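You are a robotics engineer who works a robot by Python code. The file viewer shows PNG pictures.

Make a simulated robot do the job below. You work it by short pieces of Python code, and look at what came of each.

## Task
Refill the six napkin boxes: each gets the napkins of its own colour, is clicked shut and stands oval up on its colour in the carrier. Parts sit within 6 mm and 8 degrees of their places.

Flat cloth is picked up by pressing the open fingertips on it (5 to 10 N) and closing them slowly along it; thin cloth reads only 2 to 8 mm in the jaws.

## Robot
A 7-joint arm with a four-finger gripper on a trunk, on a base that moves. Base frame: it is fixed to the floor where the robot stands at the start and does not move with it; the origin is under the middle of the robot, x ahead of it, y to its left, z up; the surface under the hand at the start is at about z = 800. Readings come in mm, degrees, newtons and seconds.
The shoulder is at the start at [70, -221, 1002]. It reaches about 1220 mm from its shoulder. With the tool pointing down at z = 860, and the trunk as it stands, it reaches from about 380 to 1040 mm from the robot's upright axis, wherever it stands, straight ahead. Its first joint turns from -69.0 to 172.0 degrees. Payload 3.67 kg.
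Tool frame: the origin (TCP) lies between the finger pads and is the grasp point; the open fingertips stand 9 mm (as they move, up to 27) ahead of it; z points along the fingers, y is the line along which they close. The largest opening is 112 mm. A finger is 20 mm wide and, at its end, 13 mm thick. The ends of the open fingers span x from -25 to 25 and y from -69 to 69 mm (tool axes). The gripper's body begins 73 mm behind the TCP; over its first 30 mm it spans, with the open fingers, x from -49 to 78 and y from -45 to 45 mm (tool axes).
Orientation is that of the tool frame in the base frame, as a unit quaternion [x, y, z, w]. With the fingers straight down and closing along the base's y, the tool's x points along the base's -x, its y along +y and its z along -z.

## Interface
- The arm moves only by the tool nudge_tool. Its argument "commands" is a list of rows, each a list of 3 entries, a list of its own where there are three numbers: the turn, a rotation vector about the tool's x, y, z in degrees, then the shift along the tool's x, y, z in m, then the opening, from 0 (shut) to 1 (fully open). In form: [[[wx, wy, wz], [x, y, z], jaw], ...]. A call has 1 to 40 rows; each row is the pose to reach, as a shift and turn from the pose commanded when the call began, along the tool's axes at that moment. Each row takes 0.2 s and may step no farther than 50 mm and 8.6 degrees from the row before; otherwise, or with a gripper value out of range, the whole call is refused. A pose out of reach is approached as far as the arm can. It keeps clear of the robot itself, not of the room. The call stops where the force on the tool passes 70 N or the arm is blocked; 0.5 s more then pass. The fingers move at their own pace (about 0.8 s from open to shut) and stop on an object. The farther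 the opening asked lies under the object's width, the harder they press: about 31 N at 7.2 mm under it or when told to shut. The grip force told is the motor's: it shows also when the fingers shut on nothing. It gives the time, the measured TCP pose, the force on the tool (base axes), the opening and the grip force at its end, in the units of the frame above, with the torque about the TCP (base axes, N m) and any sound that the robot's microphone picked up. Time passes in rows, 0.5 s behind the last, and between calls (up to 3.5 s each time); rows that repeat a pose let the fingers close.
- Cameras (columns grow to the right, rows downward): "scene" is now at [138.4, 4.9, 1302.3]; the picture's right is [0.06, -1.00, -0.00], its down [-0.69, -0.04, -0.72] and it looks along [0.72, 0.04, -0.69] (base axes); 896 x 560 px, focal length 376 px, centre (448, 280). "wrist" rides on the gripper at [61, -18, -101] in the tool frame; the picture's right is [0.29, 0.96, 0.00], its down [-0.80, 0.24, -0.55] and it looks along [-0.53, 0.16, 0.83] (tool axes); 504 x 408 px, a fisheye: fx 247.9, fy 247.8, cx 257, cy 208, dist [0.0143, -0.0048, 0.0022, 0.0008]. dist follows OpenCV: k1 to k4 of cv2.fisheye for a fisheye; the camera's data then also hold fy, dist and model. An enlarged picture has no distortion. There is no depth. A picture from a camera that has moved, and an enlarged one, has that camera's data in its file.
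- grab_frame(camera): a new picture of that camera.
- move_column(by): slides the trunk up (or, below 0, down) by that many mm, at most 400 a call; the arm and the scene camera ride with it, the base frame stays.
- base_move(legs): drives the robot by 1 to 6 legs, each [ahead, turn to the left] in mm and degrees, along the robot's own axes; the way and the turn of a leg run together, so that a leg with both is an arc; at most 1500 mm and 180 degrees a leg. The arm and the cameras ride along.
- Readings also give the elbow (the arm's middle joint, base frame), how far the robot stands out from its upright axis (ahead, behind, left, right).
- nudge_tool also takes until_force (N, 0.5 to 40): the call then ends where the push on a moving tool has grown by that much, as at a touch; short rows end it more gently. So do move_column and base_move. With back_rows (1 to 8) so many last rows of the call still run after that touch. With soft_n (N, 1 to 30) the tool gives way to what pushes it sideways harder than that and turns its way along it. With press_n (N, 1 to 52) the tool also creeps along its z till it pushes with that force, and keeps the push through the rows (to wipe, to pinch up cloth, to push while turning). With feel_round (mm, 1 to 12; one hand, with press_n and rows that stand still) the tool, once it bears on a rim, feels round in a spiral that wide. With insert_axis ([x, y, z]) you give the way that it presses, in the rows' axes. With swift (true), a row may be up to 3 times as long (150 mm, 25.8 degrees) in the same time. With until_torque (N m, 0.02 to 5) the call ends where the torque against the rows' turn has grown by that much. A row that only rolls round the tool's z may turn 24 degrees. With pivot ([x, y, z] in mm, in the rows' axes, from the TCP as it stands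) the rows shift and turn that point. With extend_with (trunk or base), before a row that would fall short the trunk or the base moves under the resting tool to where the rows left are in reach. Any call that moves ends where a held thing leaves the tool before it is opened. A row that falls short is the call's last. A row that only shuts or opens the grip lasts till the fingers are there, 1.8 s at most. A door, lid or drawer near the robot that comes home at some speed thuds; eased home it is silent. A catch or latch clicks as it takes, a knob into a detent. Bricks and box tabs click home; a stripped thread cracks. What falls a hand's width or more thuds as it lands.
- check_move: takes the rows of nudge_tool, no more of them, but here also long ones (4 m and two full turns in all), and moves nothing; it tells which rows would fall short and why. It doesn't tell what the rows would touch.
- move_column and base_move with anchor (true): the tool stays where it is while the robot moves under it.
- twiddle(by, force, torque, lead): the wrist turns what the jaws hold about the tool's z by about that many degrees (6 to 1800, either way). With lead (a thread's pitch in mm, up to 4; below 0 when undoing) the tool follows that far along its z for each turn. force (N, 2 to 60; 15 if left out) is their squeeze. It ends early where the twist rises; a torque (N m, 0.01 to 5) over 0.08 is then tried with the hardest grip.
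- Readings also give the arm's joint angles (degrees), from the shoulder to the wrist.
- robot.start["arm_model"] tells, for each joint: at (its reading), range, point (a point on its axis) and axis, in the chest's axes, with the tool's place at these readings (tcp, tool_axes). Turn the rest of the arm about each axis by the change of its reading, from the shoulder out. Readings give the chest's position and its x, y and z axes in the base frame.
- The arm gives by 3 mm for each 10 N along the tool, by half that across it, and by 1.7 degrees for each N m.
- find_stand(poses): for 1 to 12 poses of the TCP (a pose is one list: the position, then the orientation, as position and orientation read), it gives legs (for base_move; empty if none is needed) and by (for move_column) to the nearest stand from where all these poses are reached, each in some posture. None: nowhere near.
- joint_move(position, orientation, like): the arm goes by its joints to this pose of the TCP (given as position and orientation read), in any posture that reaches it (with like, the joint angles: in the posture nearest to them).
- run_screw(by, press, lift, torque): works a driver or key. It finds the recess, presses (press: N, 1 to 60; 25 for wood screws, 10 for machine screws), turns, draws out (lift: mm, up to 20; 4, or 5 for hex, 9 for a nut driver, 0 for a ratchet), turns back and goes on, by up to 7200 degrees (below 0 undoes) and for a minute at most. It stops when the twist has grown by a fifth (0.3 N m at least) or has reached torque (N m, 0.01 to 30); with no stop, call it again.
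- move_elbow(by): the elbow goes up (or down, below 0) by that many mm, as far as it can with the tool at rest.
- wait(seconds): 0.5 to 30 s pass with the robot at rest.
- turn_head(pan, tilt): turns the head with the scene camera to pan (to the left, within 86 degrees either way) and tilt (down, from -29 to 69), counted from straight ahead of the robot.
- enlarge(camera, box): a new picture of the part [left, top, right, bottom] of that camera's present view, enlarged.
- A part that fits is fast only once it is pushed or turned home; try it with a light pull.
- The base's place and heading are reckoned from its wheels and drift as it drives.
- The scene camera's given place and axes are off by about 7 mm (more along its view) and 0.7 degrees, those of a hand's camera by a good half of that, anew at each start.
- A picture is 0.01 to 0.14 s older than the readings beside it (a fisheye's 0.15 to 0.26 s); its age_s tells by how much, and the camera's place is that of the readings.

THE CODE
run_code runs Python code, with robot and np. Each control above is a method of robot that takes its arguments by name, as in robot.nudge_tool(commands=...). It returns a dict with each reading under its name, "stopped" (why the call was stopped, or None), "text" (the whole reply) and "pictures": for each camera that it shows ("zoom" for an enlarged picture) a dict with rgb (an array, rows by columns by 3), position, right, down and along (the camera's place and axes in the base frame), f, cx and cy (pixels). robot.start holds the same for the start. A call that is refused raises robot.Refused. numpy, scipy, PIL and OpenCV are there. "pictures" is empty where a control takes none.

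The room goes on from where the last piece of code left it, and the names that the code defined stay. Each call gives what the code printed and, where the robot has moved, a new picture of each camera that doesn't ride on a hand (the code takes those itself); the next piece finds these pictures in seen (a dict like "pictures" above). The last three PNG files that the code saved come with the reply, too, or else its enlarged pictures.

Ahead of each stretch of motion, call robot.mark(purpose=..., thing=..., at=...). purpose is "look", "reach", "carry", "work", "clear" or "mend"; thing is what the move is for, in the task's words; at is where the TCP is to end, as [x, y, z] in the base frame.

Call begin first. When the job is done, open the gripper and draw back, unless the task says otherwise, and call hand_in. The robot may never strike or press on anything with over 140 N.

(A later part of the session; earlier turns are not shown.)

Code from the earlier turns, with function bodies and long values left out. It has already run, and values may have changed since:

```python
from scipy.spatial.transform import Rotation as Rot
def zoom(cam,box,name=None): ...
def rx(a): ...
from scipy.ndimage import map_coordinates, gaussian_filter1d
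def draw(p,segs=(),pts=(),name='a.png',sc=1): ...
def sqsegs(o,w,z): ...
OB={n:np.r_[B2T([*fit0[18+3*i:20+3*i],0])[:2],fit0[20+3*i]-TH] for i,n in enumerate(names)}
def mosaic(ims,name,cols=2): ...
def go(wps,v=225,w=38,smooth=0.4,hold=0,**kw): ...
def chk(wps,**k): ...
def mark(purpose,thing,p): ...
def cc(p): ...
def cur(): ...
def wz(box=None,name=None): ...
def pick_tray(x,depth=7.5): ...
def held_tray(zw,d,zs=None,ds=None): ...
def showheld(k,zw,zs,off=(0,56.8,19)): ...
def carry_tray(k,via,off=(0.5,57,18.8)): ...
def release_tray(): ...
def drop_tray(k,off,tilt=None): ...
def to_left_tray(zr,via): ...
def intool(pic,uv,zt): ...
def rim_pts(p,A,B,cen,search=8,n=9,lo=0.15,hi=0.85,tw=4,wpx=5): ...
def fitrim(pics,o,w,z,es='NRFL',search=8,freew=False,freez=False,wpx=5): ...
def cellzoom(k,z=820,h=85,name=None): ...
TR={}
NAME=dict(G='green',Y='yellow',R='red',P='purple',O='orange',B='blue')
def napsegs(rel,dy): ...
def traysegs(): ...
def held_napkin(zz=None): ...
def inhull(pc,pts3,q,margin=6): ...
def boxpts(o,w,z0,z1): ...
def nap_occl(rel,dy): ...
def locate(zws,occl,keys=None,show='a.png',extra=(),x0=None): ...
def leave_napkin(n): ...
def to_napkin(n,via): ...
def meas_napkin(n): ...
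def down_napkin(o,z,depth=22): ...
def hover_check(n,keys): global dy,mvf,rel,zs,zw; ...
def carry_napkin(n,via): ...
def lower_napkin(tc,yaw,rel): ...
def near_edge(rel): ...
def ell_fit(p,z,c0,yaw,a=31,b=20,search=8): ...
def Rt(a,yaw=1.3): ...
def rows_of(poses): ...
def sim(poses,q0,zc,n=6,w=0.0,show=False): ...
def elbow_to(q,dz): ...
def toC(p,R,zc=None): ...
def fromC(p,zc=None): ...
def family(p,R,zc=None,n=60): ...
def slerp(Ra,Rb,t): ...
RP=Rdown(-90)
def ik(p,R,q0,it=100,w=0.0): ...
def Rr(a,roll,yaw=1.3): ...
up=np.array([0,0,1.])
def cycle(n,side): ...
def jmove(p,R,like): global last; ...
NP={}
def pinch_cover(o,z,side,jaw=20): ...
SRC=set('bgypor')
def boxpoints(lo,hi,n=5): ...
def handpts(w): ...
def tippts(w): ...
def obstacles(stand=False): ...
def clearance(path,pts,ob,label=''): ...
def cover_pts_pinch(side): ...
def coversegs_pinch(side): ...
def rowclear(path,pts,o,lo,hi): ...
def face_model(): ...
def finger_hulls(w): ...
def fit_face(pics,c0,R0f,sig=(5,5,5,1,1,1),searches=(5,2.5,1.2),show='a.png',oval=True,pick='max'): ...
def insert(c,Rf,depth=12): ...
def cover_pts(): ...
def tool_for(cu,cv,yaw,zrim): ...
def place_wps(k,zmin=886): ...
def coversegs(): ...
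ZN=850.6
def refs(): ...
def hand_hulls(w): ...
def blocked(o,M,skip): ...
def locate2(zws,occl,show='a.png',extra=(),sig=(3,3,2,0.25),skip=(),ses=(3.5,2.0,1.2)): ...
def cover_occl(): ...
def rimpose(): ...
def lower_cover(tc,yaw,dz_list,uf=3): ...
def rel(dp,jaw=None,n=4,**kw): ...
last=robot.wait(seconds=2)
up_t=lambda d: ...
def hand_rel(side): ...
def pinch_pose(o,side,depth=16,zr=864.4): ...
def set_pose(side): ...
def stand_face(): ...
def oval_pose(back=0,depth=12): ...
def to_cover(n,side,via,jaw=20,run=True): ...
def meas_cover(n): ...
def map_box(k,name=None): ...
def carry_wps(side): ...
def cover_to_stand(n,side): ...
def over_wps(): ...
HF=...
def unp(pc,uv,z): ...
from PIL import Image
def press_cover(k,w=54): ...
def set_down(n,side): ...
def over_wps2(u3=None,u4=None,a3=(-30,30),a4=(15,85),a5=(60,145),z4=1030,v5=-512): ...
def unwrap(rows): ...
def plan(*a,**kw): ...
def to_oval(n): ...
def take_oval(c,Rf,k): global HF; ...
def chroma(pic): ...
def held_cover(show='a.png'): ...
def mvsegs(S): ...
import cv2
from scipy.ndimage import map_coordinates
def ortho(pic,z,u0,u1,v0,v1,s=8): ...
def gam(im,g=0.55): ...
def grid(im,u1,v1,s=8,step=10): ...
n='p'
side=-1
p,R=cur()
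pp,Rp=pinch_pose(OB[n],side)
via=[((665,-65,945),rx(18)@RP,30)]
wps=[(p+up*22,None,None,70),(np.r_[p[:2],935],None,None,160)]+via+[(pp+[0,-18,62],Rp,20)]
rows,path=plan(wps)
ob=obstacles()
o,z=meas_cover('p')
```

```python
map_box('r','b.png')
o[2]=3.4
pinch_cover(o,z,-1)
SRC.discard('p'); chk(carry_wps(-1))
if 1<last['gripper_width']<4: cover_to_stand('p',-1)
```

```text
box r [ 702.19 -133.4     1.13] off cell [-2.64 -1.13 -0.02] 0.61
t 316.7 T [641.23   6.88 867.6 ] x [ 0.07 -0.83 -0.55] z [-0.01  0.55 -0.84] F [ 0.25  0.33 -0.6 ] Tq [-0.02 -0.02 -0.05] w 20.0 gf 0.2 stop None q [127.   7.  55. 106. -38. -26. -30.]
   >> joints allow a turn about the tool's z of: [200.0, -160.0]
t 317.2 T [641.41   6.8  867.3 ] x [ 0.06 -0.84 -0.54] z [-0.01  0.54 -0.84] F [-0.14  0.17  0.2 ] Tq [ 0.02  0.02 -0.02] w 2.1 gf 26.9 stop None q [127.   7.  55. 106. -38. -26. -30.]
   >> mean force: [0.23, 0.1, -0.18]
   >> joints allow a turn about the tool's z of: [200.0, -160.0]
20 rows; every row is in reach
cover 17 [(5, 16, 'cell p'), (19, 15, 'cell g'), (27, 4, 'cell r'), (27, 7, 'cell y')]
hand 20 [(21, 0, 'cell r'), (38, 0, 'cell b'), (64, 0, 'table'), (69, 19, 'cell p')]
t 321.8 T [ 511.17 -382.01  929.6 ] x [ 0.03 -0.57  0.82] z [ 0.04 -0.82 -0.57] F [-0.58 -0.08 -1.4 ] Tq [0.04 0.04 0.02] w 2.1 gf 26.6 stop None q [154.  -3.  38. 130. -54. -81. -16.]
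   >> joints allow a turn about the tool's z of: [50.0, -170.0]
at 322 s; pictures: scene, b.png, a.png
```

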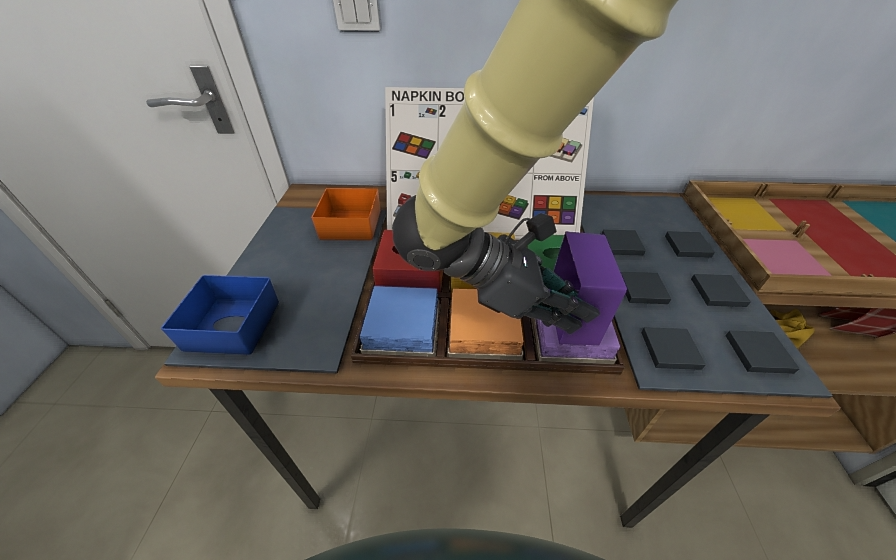

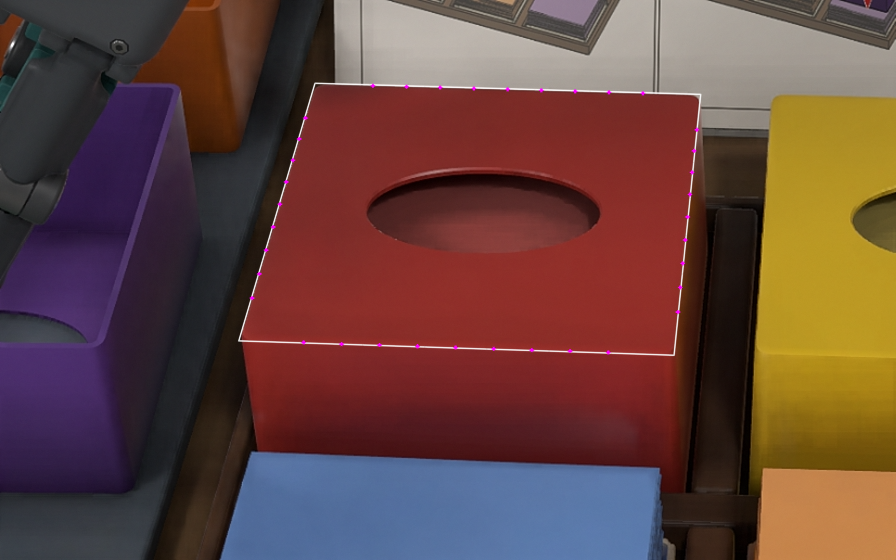

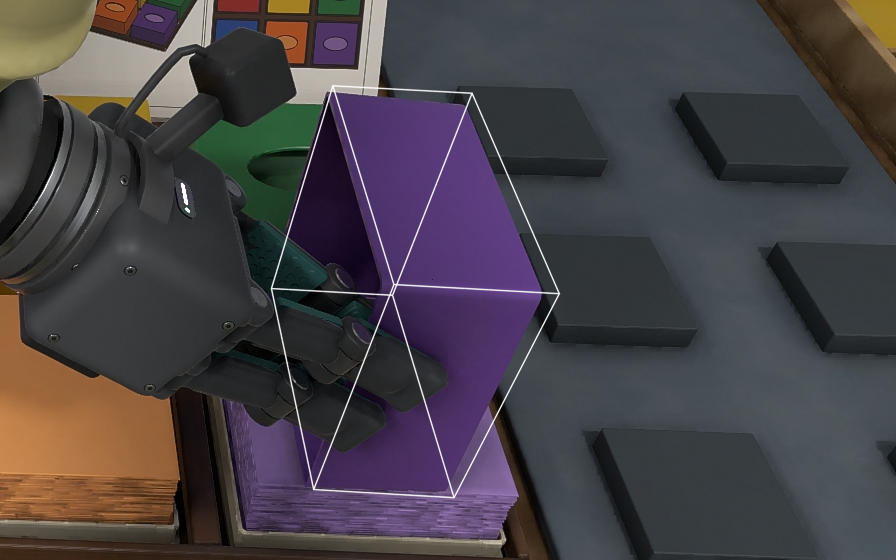

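```python
set_down('p',-1)
```

```text
t 323.1 T [ 509.62 -382.32  926.8 ] x [ 0.02 -0.57  0.82] z [ 0.04 -0.82 -0.57] F [ 0.3  0.2 -1. ] Tq [0.02 0.04 0.02] w 2.1 gf 26.6 stop stopped in row 4: the force on the tool changed by as much as was asked; the commanded pose now lies on the row's line, as far along as the tool got q [154.  -4.  37. 130. -54. -81. -16.]
   >> joints allow a turn about the tool's z of: [50.0, -170.0]
   >> stopped in row 4: the force on the tool changed by as much as was asked; the commanded pose now lies on the row's line, as far along as the tool got
t 323.6 T [ 509.72 -382.58  926.6 ] x [ 0.02 -0.57  0.82] z [ 0.04 -0.82 -0.57] F [ 0.04 -0.67 -0.9 ] Tq [-0.04  0.01  0.02] w 20.1 gf 0.0 stop None q [154.  -4.  37. 130. -54. -81. -16.]
   >> mean force: [-0.12, -0.04, 0.07]
   >> joints allow a turn about the tool's z of: [50.0, -170.0]
tips 32 [(13, 31, 'standing'), (23, 31, 'cell g'), (33, 31, 'cell p'), (69, 31, 'pedestals')]
hand 36 [(8, 0, 'standing'), (25, 35, 'pedestals'), (33, 35, 'cell g'), (40, 35, 'table')]
36 rows; every row is in reach
at 324 s; pictures: scene, a.png
```

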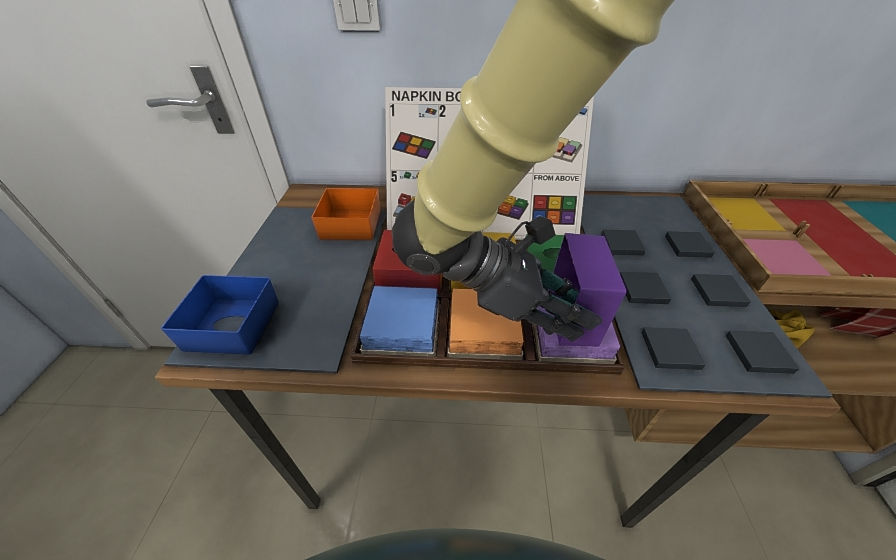

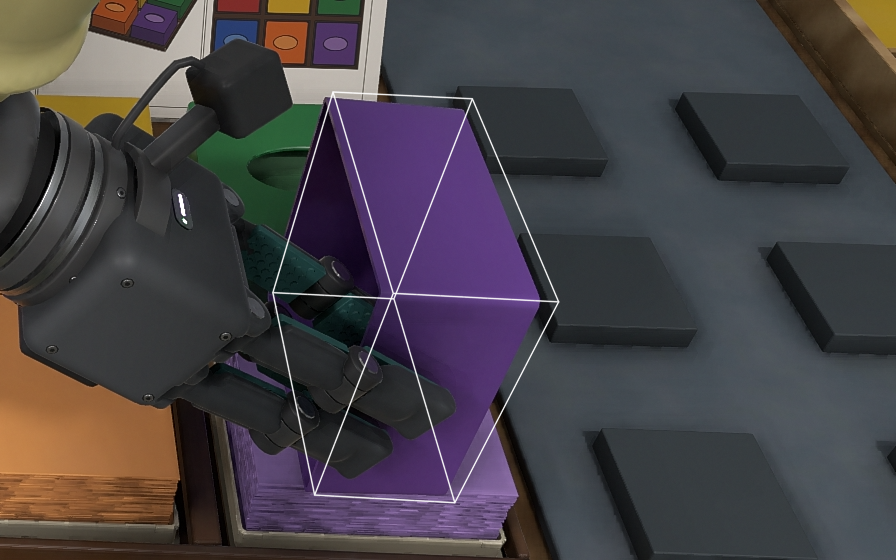

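```python
def to_oval(n):
    mark('reach',NAME[n.upper()]+' box cover, by its oval',oval_pose()[0]); go(over_wps())
    zw=wz([105,30,335,270]); c0,Rf0=stand_face(); return fit_face([zw],c0+Rf0@[3,0,5],Rf0,sig=(8,8,8,4,4,2))
c,Rf=to_oval('p')
```

```text
t 331.2 T [ 604.65 -486.78  908.1 ] x [ 0.01 -0.03  1.  ] z [-0.    1.    0.03] F [ 0.16 -0.39  0.3 ] Tq [0.01 0.01 0.  ] w 59.4 gf 0.2 stop None q [140.  65.  16. 120.  30. -58.  50.]
   >> joints allow a turn about the tool's z of: [160.0, -240.0]
face shift [-0.27 -1.39  1.2  -0.73  0.12 -0.02] n 69 med 0.16
at 331 s; pictures: scene, a.png
```

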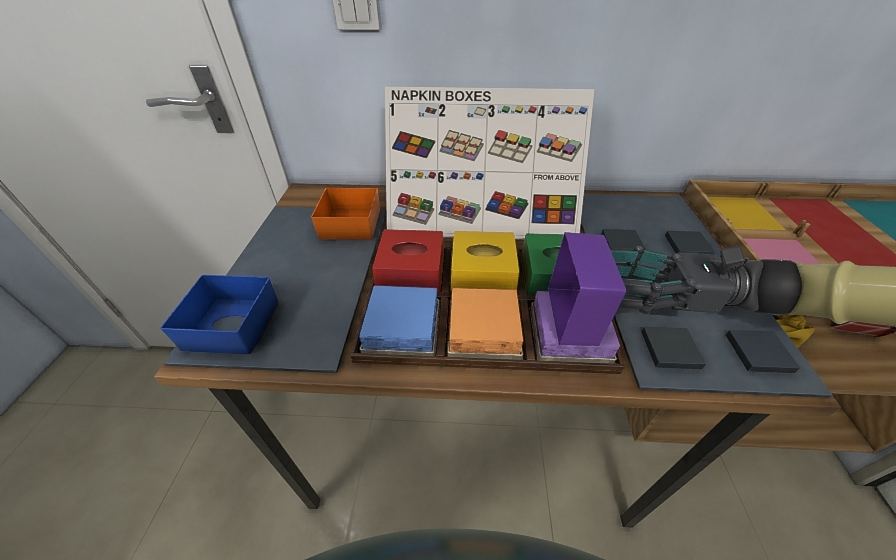

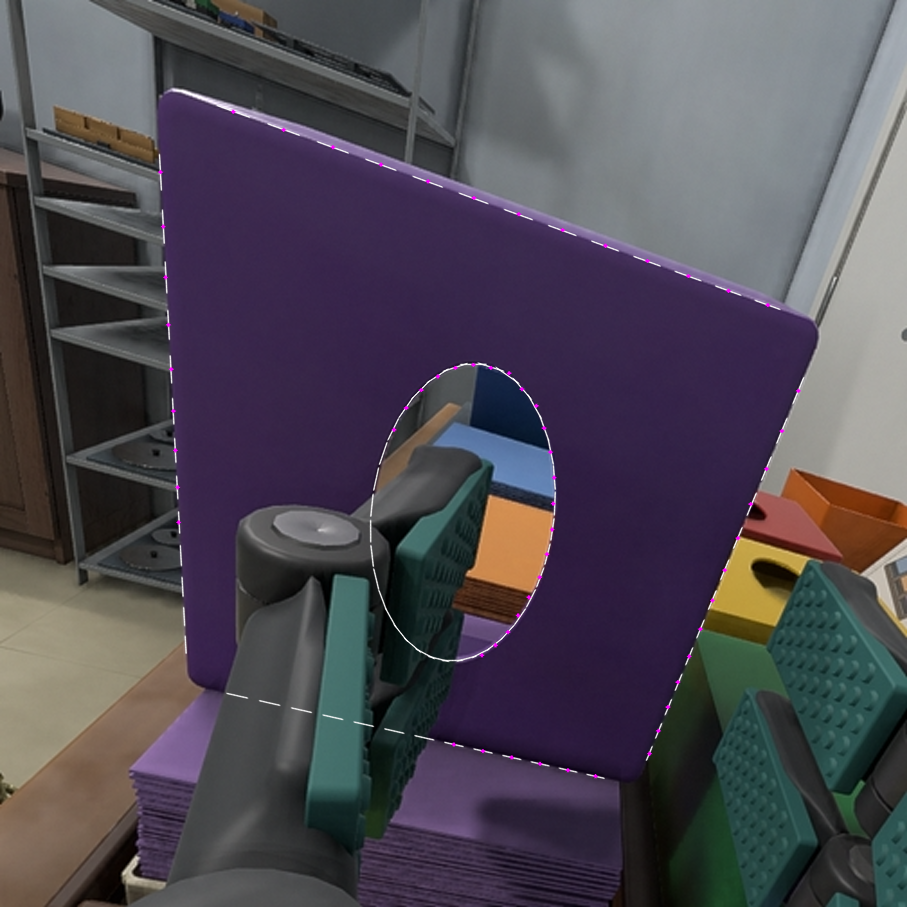

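```python
k='p'; take_oval(c,Rf,k)
p,R=cur(); zw=wz([95,0,345,270]); c_,Rf_=fit_face([zw],p+R@HF[0],R@HF[1],sig=(8,8,8,4,4,3),searches=(2.5,1.2,0.7),show='b.png')
print(R.T@(c_-p),np.degrees(Rot.from_matrix(R.T@Rf_).as_rotvec()))
```

```text
t 333.1 T [ 603.14 -453.63  911.6 ] x [ 0.   -0.03  1.  ] z [0.02 1.   0.03] F [ 0.62  0.17 -0.2 ] Tq [ 0.    0.   -0.02] w 58.4 gf 0.1 stop None q [138.  64.  19. 122.  34. -53.  47.]
   >> joints allow a turn about the tool's z of: [150.0, -250.0]
t 333.7 T [ 603.4  -454.28  911.4 ] x [ 0.01 -0.03  1.  ] z [0.02 1.   0.03] F [0.37 0.6  0.3 ] Tq [0.04 0.07 0.01] w 46.1 gf 27.8 stop None q [138.  64.  19. 122.  34. -54.  48.]
   >> mean force: [-0.15, 0.54, 0.3]
   >> joints allow a turn about the tool's z of: [150.0, -250.0]
face shift [ 0.2  -0.19 -0.14  0.51  0.29 -0.5 ] n 59 med 0.23
in hand [  0.2  -35.68  13.05] [ 1.98  0.3  -0.5 ]
cover 30 [(8, 29, 'cell p'), (19, 27, 'cell g'), (28, 29, 'cell o'), (30, 29, 'cell y')]
hand 32 [(22, 0, 'cell g'), (31, 0, 'pedestals'), (39, 0, 'cell p'), (47, 0, 'table')]
tips 32 [(25, 0, 'cell g'), (39, 0, 'cell p'), (81, 31, 'cell o'), (84, 0, 'table')]
32 rows; every row is in reach
face shift [ 0.01 -0.02 -0.01 -0.12 -0.19  0.1 ] n 59 med 0.2
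[  0.21 -35.7   13.04] [ 1.87  0.1  -0.4 ]
at 334 s; pictures: scene, a.png, b.png
```

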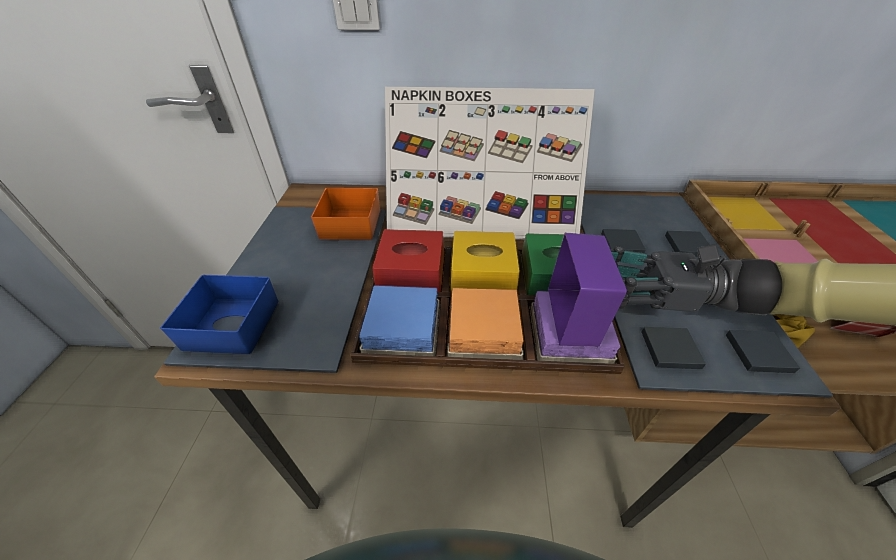

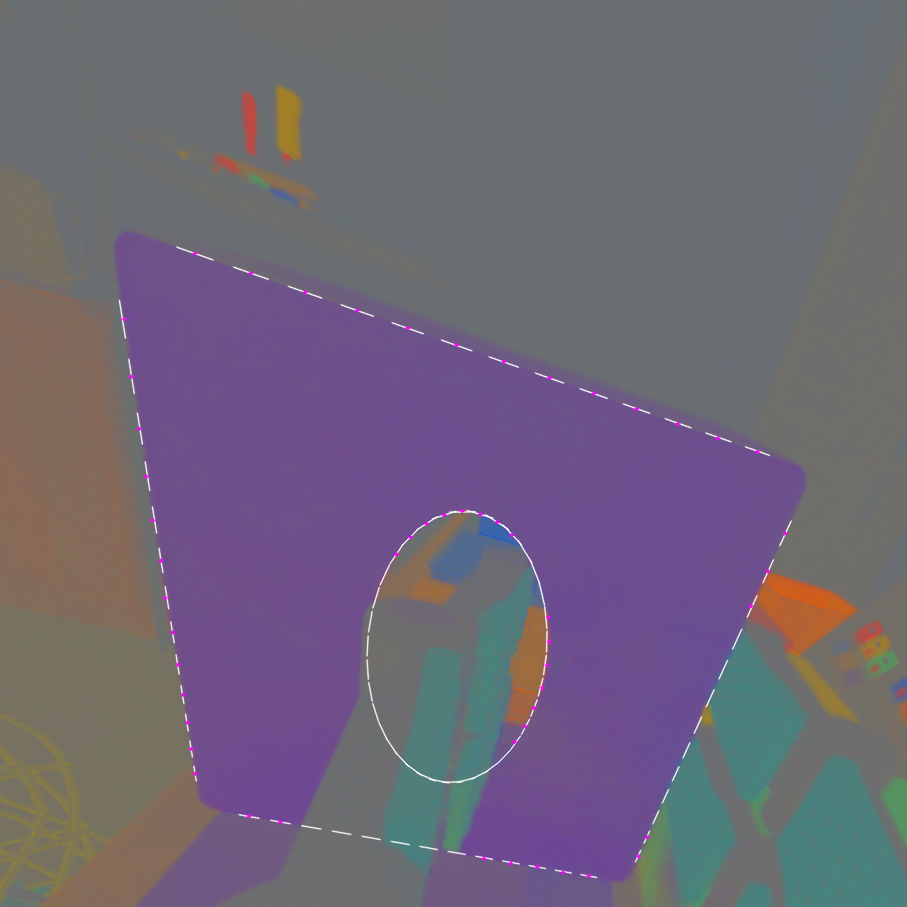

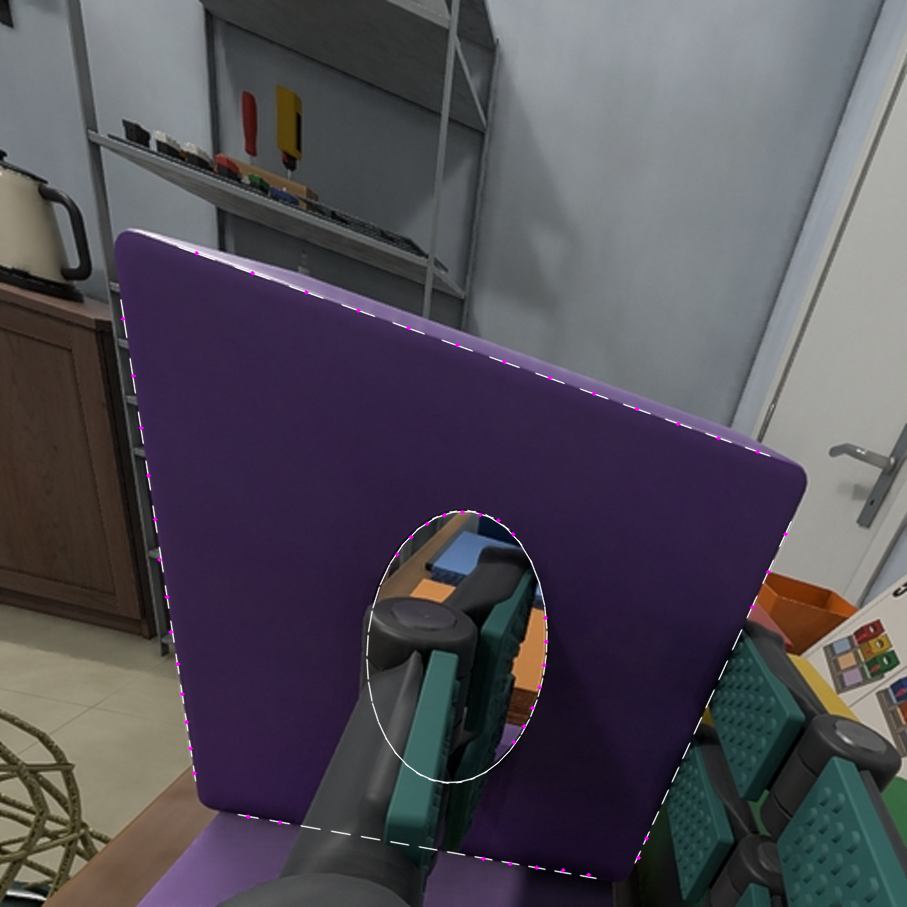

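```python
HF=[np.array([0.2,-35.7,13.05]),Rot.from_rotvec(np.radians([1.85,0.2,-0.4])).as_matrix()]
mark('carry','purple box cover, oval up over the purple napkins',tool_for(*TR[k],820.5)[0]); go(place_wps(k))
def sidelook(k,name='a.png',zs=(808.8,818.3,None),extra=[]):
    rp=rimpose(); z=wz([130,0,350,160]); v=round(TR[k][1]/10)*10-60; u=round(TR[k][0]/10)*10
    ims=extra+[grid(gam(ortho(z,rp[0][2] if z_ is None else z_,u-75,u+75,v-20,v+15,7)),u+75,v+15,7,5) for z_ in zs]
    Image.fromarray(np.hstack(ims)).save(name); print('rim',rp); return z,ims
zA,imsA=sidelook(k)
zs=cellzoom(k,850,95); draw(cc(zs),coversegs()+sqsegs(TR[k],114.9,820.5),name='b.png')
zw=wz([100,20,400,320]); draw(cc(zw),coversegs(),name='c.png',sc=1.8)
```

```text
t 340.5 T [ 535.18 -418.08  928.5 ] x [ 0.01 -1.   -0.  ] z [-0.02  0.   -1.  ] F [-0.71 -0.13 -0.5 ] Tq [0.03 0.02 0.02] w 46.1 gf 27.2 stop None q [155.  36.  35. 132. -52. -59. -31.]
   >> joints allow a turn about the tool's z of: [250.0, -150.0]
rim (array([ 571.15, -417.53,  856.28]), np.float64(1.2376795919347359), array([ 0.01, -0.  , -1.  ]))
at 341 s; pictures: scene, a.png, b.png, c.png
```

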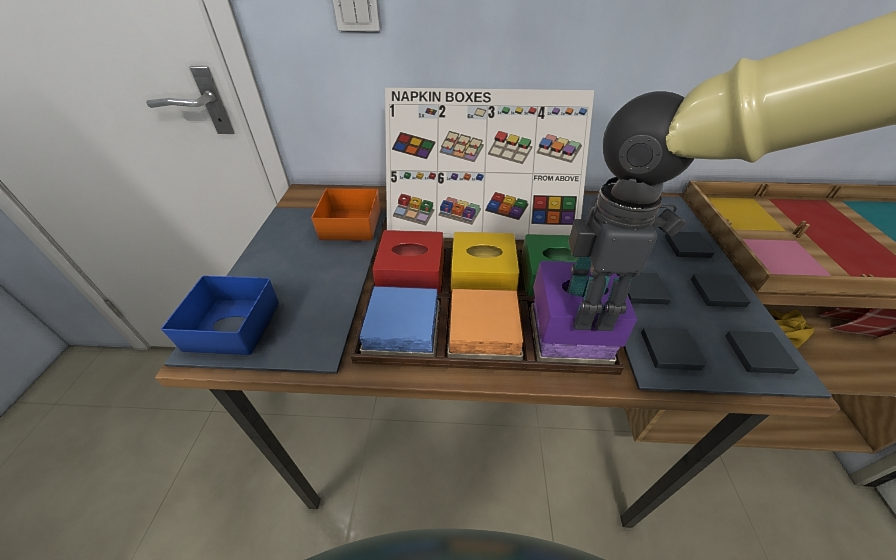

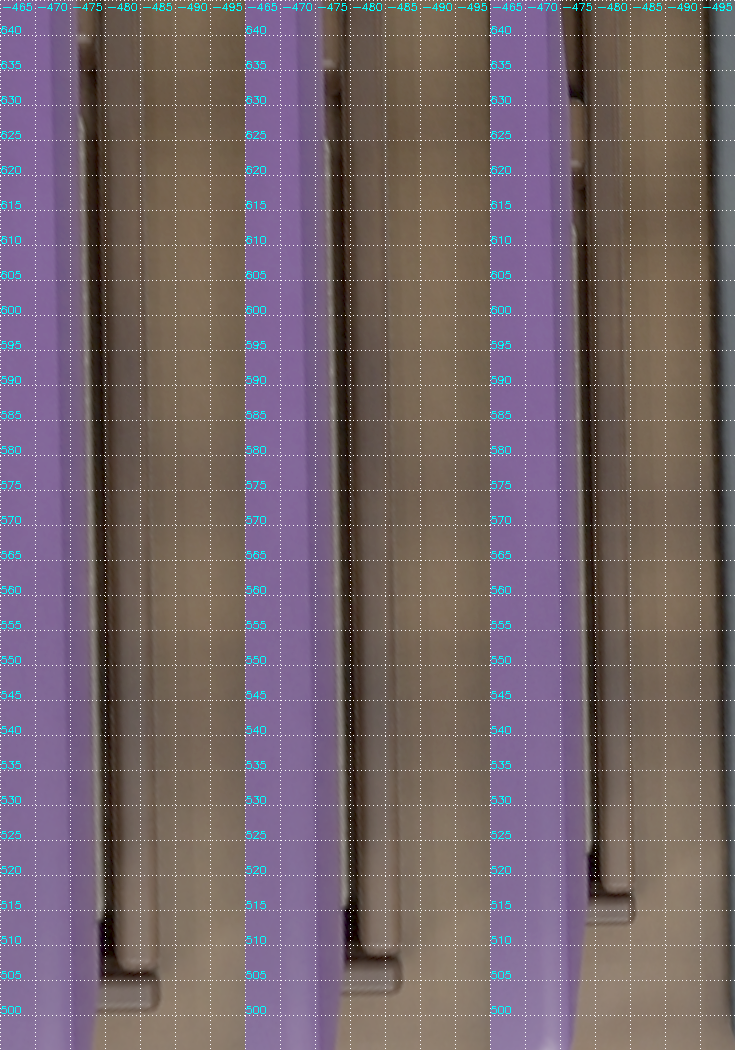

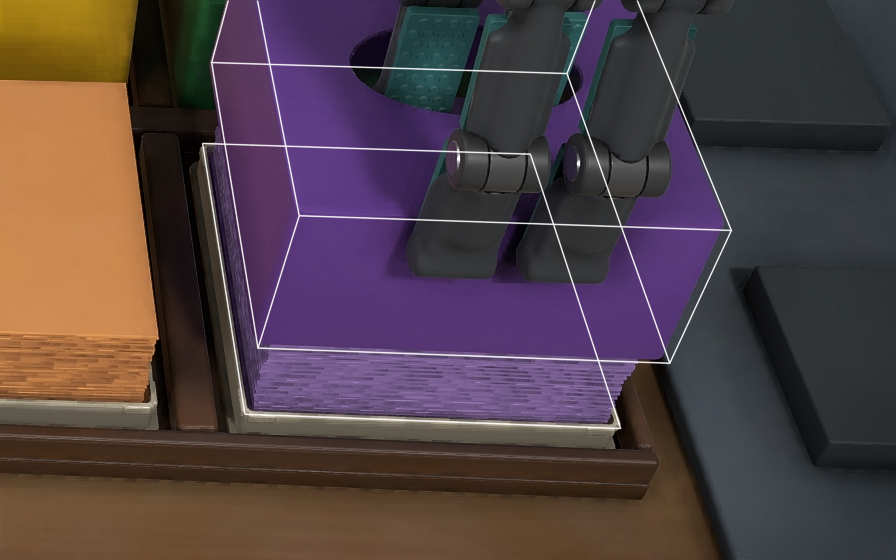

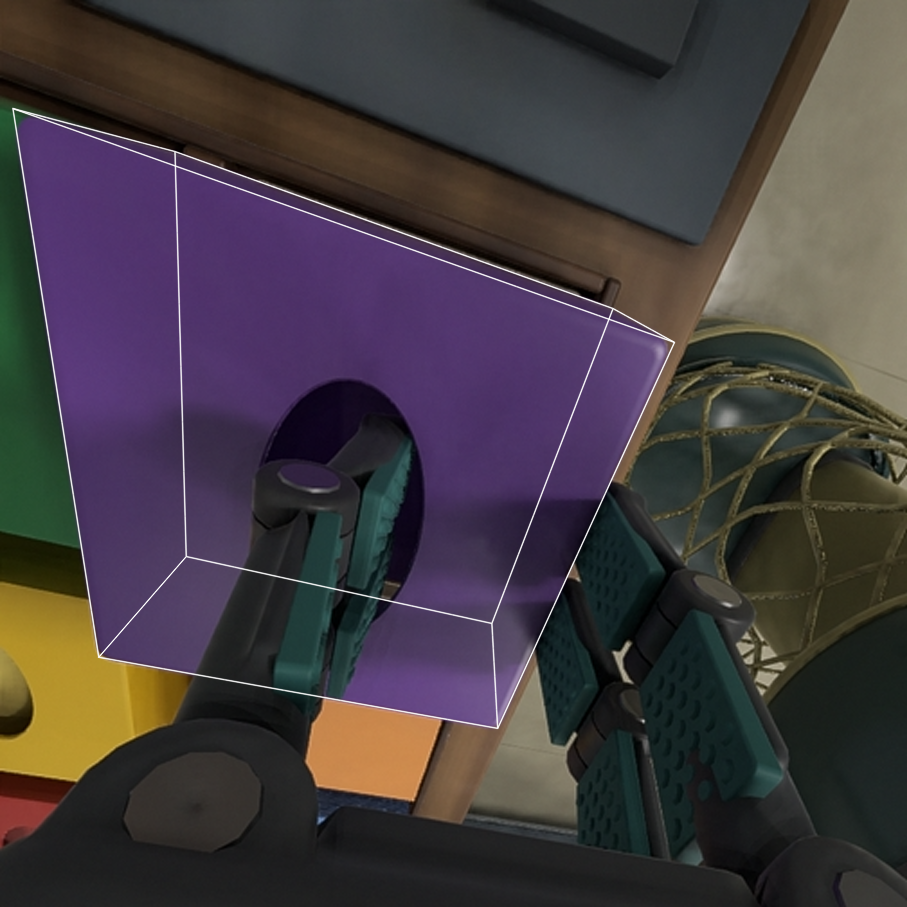

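```python
tc=np.array([569.4,-418.4,820.5]); yw=1.4
lower_cover(tc,yw,[(33,12),(25,20),(2.5,25)])
zB,imsB=sidelook(k,zs=(818.3,None),extra=[imsA[0],imsA[1]])
pc=cc(seen['scene']); 
z1=zoom('scene',[522,335,570,365]); z1['rgb']=gam(z1['rgb'],0.7); draw(cc(z1),coversegs()+sqsegs(TR[k],114.9,820.5),name='b.png')
z2=zoom('scene',[587,340,635,370]); z2['rgb']=gam(z2['rgb'],0.7); draw(cc(z2),coversegs()+sqsegs(TR[k],114.9,820.5),name='c.png')
```

```text
t 342.7 T [ 533.13 -417.52  895.4 ] x [ 0.01 -1.   -0.  ] z [-0.03  0.   -1.  ] F [ 0.2  -1.29 -1.9 ] Tq [0.02 0.07 0.04] w 46.1 gf 28.5 stop None q [153.  35.  33. 134. -54. -56. -30.]
   >> joints allow a turn about the tool's z of: [230.0, -150.0]
rim over base rim [-1.28  1.2   2.3 ] (np.float64(1.1411612316399642), array([-0., -0., -1.]))
rim (array([ 568.12, -417.2 ,  822.8 ]), np.float64(1.1411612316399642), array([-0., -0., -1.]))
at 343 s; pictures: scene, a.png, b.png, c.png
```

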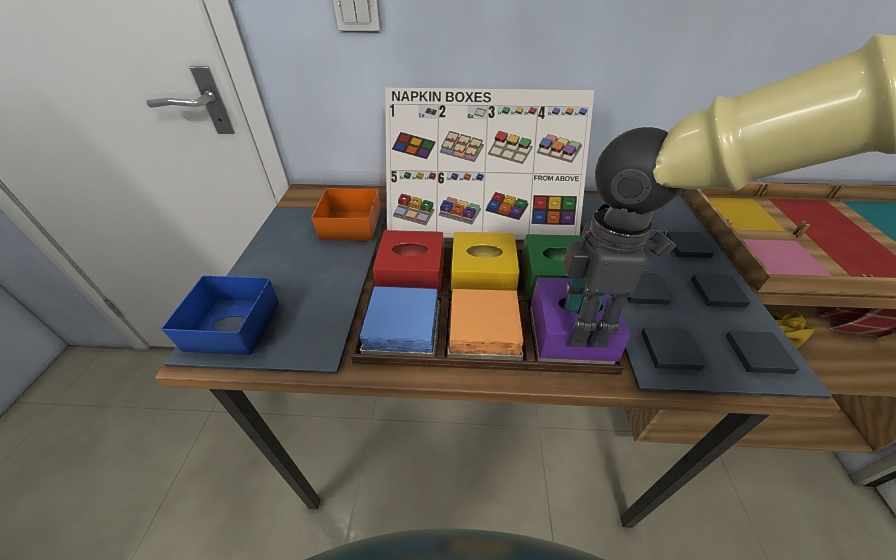

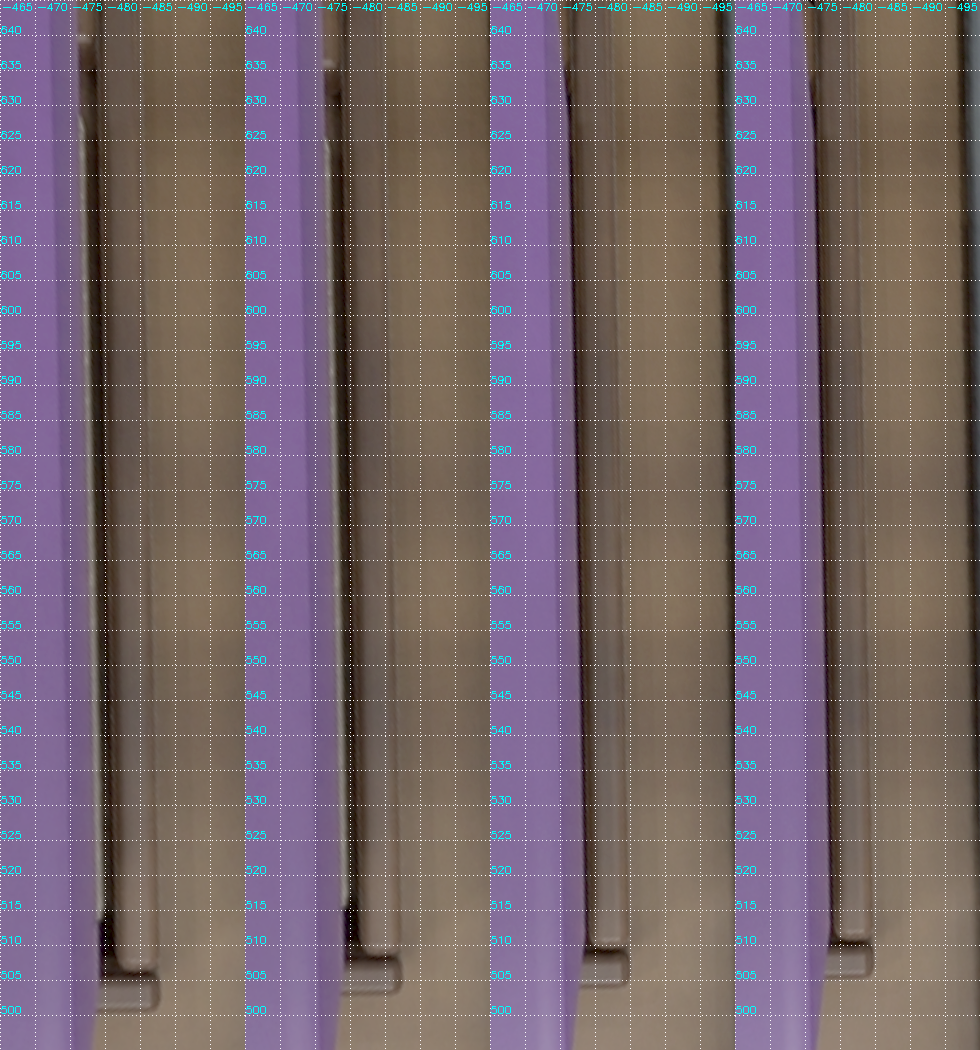

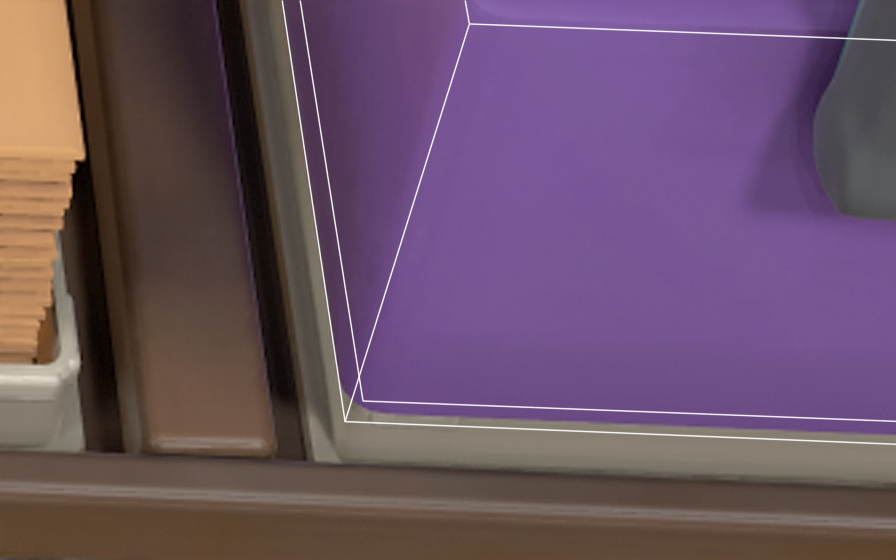

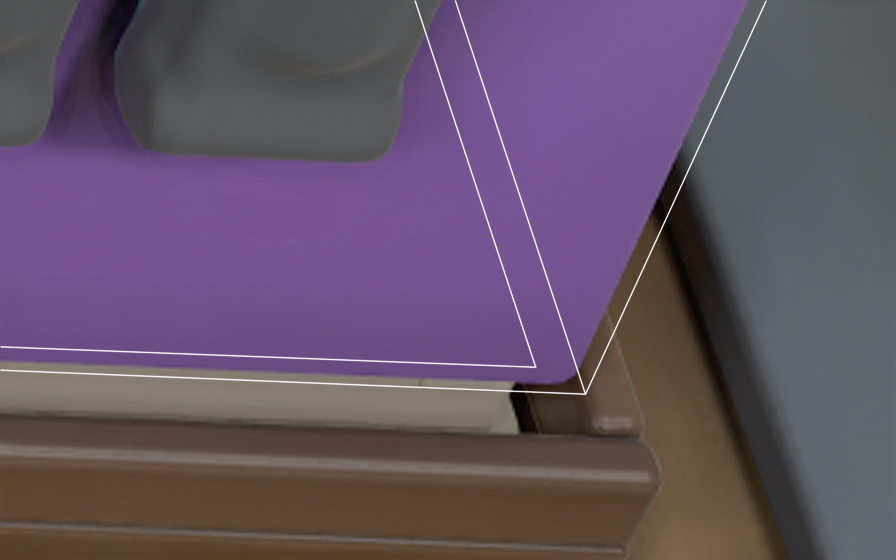

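```python
z3=wz([275,75,345,145]); z3['rgb']=gam(z3['rgb']); draw(cc(z3),coversegs(),name='b.png',sc=2)
zw1=wz([60,40,260,310]); zw2=wz([160,235,310,315]); xs,mvf=locate2([zw1,zw2],cover_occl(),extra=coversegs()[::3])
print(rimpose()[0]-mvf([*TR[k][:2],820.5]))
# frame shift between hover and now, from the table plane
def reg(zA,zB,z,u0,u1,v0,v1,s=5):
    a,b=[cv2.GaussianBlur(cv2.cvtColor(gam(ortho(q,z,u0,u1,v0,v1,s)),cv2.COLOR_RGB2GRAY).astype(np.float32),(0,0),2) for q in (zA,zB)]
    m=((a>0)&(b>0)).astype(np.uint8); m=cv2.erode(m,np.ones((25,25)))
    W=np.eye(2,3,dtype=np.float32); cc_,W=cv2.findTransformECC(a,b,W,cv2.MOTION_AFFINE,(3,200,1e-6),m,5)
    def f(u,v):
        x,y=W@[(v1-v)*s,(u1-u)*s,1]; return np.array([u1-y/s-u,v1-x/s-v])
    return cc_,W,f
c_,W,f=reg(zA,zB,806,500,640,-560,-490); print(c_,W,f(570,-490),f(510,-490),f(630,-490))
```

```text
shift [ 0.29 -1.61 -0.32  0.07] n 65 med 0.15 {'yNmax': (7, -0.0), 'yRmax': (9, 0.2), 'gNmax': (13, -0.1), 'gLmax': (8, 0.2), 'oNinner': (10, -0.1), 'oFinner': (4, -1.0)}
[-1.93  1.25  2.62]
0.9823505220983205 [[  1.    -0.   -12.33]
 [  0.     0.99   5.25]] [-0.03  2.5 ] [0.84 2.52] [-0.9   2.47]
at 343 s; pictures: b.png, a.png
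```

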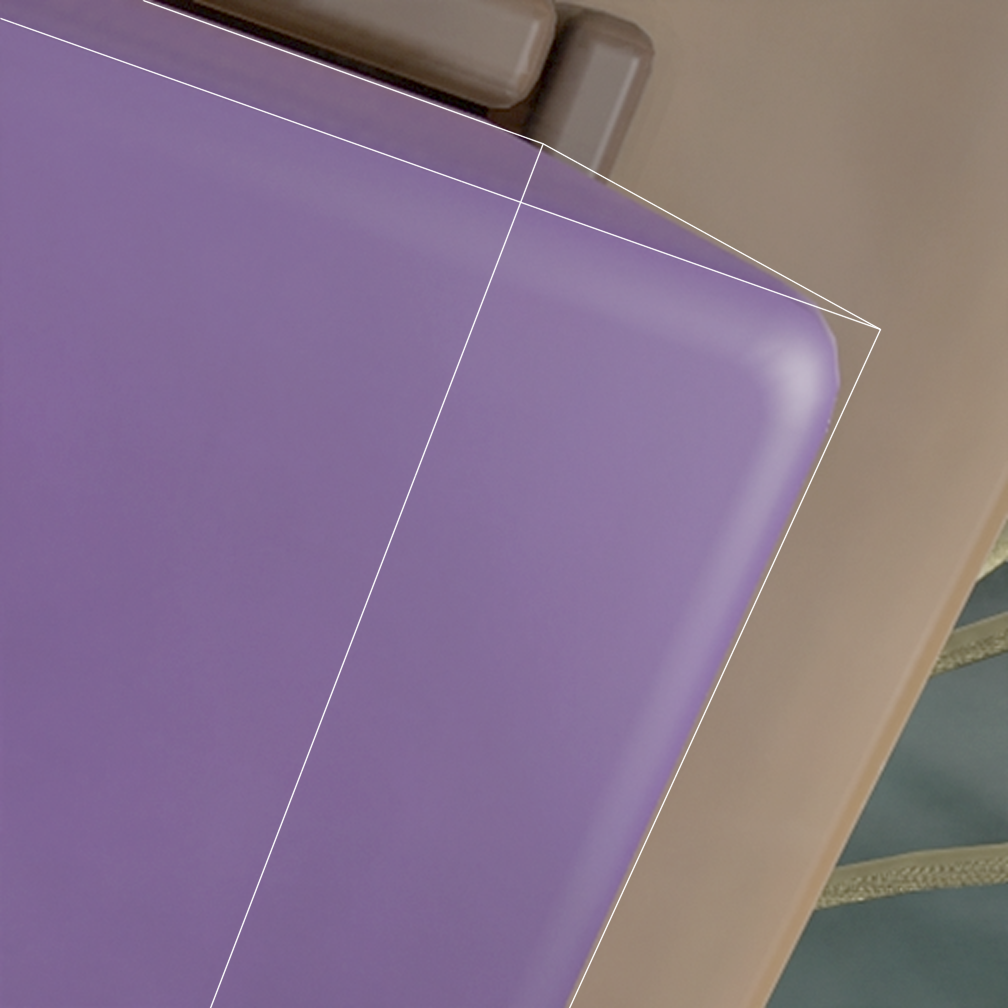

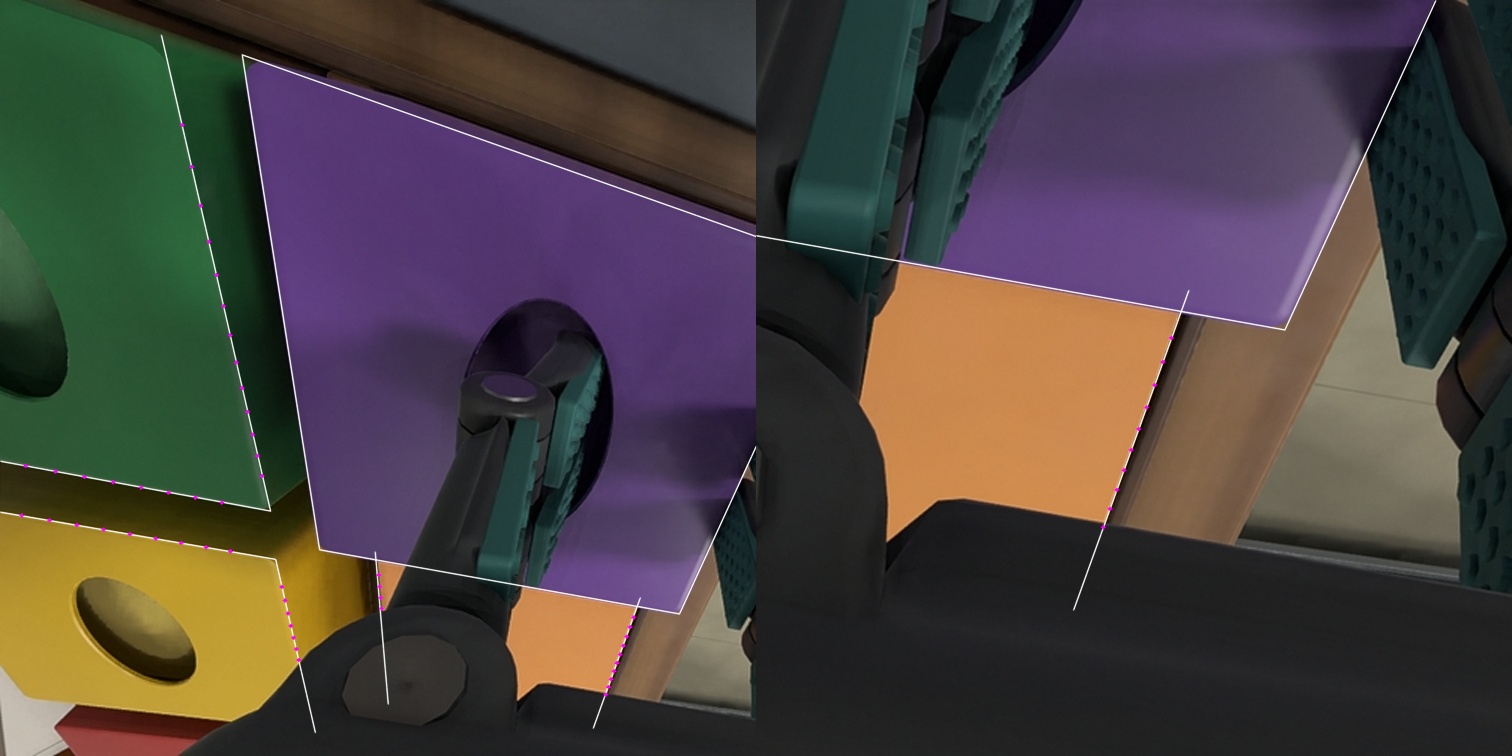

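```python
tc=np.array([568.12+1.6,-417.2+0.4,820.5]); yw=1.3
mark('work','purple box cover, down onto its base',tool_for(tc[0],tc[1],yw,tc[2]-11)[0])
lower_cover(tc,yw,[(1.8,4),(-12,10)],uf=6)
z1=zoom('scene',[522,335,570,365]); z1['rgb']=gam(z1['rgb'],0.7); draw(cc(z1),coversegs()+sqsegs(TR[k],114.9,820.5),name='b.png')
```

```text
t 344.7 T [ 535.93 -417.86  891.9 ] x [ 0.02 -1.   -0.  ] z [-0.04 -0.   -1.  ] F [-0.52  0.55  1.6 ] Tq [-0.06  0.07 -0.02] w 46.1 gf 27.9 stop stopped in row 7: the force on the tool changed by as much as was asked; the commanded pose now lies on the row's line, as far along as the tool got q [152.  35.  33. 134. -54. -55. -30.]
   >> joints allow a turn about the tool's z of: [230.0, -150.0]
   >> stopped in row 7: the force on the tool changed by as much as was asked; the commanded pose now lies on the row's line, as far along as the tool got
rim over base rim [ 1.   -0.79 -1.39] (np.float64(1.5566669390117063), array([-0., -0., -1.]))
at 345 s; pictures: scene, b.png
```

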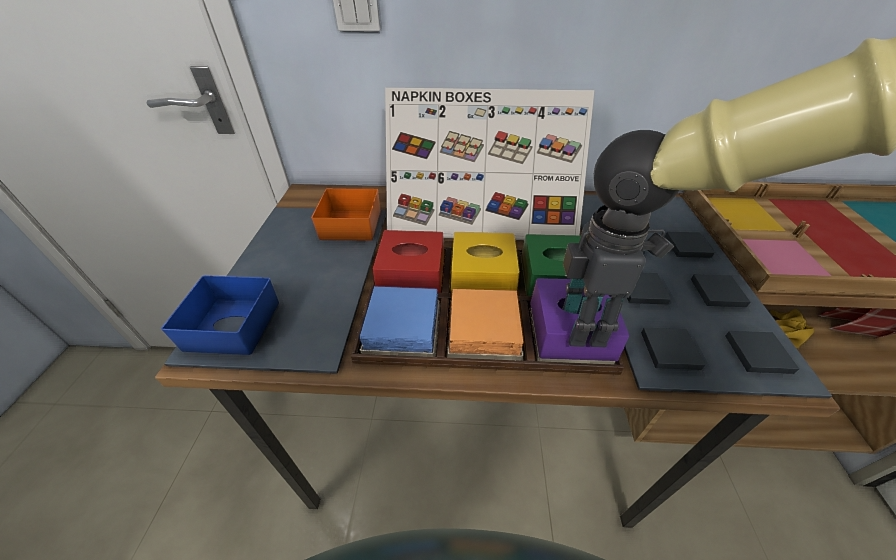

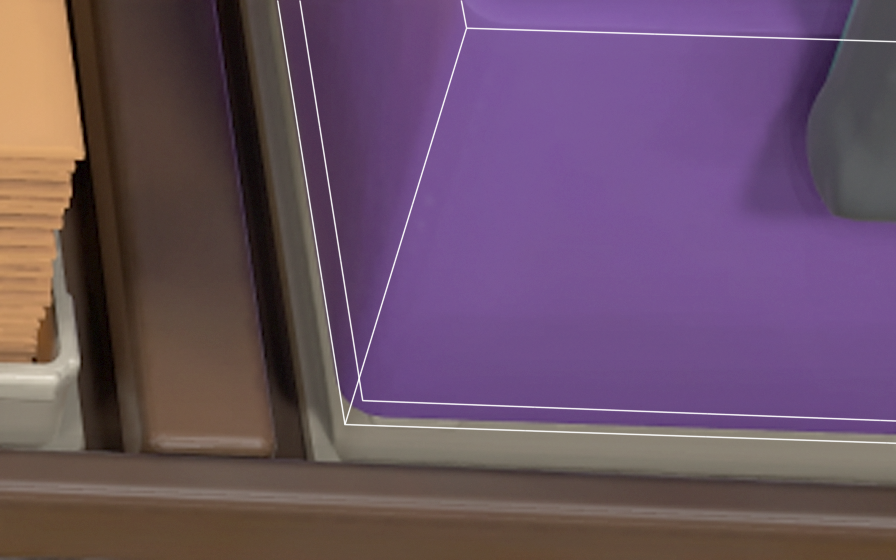

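```python
pc=cc(z1)
def prof(pic,a,b,n=None):
    a=np.array(a,float);b=np.array(b,float); n=int(np.linalg.norm(b-a))+1; P=np.linspace(a,b,n)
    v=np.stack([map_coordinates(gaussian_filter1d(gaussian_filter1d(pic['rgb'][...,i].astype(float),1.2,0),1.2,1),[P[:,1]-.5,P[:,0]-.5],order=1) for i in range(3)],1)
    g=np.linalg.norm(np.gradient(v,axis=0),axis=1); pk=[i for i in range(1,n-1) if g[i]>=g[i-1] and g[i]>g[i+1] and g[i]>1.5]
    return [(P[i].round(1).tolist(),round(g[i],1)) for i in pk]
for y in (100,250,370,445): print(y,prof(z1,(210+y*0.14,y),(330+y*0.14,y)))
for x in (420,600,850): print(x,prof(z1,(x,390),(x,500)))
```

```text
100 [([225.0, 100.0], np.float64(5.5)), ([230.0, 100.0], np.float64(17.0)), ([236.0, 100.0], np.float64(3.0)), ([247.0, 100.0], np.float64(2.2)), ([254.0, 100.0], np.float64(13.8)), ([261.0, 100.0], np.float64(8.4)), ([266.0, 100.0], np.float64(1.6)), ([284.0, 100.0], np.float64(4.3)), ([291.0, 100.0], np.float64(9.6))]
250 [([246.0, 250.0], np.float64(1.9)), ([251.0, 250.0], np.float64(14.9)), ([258.0, 250.0], np.float64(2.9)), ([269.0, 250.0], np.float64(2.3)), ([277.0, 250.0], np.float64(10.3)), ([283.0, 250.0], np.float64(9.9)), ([290.0, 250.0], np.float64(2.3)), ([307.0, 250.0], np.float64(10.1)), ([315.0, 250.0], np.float64(15.2)), ([342.0, 250.0], np.float64(1.6)), ([363.0, 250.0], np.float64(1.6))]
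370 [([266.8, 370.0], np.float64(16.8)), ([273.8, 370.0], np.float64(4.8)), ([285.8, 370.0], np.float64(3.1)), ([293.8, 370.0], np.float64(12.2)), ([300.8, 370.0], np.float64(11.7)), ([307.8, 370.0], np.float64(2.5)), ([319.8, 370.0], np.float64(2.1)), ([324.8, 370.0], np.float64(14.3)), ([334.8, 370.0], np.float64(14.8)), ([344.8, 370.0], np.float64(1.8)), ([354.8, 370.0], np.float64(2.6))]
445 [([277.3, 445.0], np.float64(11.9)), ([300.3, 445.0], np.float64(5.4)), ([305.3, 445.0], np.float64(13.4)), ([312.3, 445.0], np.float64(22.0)), ([330.3, 445.0], np.float64(7.9)), ([336.3, 445.0], np.float64(3.5))]
420 [([420.0, 419.0], np.float64(19.5)), ([420.0, 426.0], np.float64(6.6)), ([420.0, 430.0], np.float64(3.2)), ([420.0, 449.0], np.float64(2.2)), ([420.0, 462.0], np.float64(10.6)), ([420.0, 471.0], np.float64(5.9)), ([420.0, 498.0], np.float64(7.4))]
600 [([600.0, 425.0], np.float64(14.7)), ([600.0, 456.0], np.float64(2.0)), ([600.0, 469.0], np.float64(9.8)), ([600.0, 474.0], np.float64(8.8)), ([600.0, 480.0], np.float64(4.3))]
850 [([850.0, 433.0], np.float64(15.1)), ([850.0, 439.0], np.float64(2.3)), ([850.0, 467.0], np.float64(2.3)), ([850.0, 477.0], np.float64(5.5)), ([850.0, 485.0], np.float64(11.7)), ([850.0, 491.0], np.float64(3.6))]
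at 345 s; pictures: none, as the robot has not moved
```

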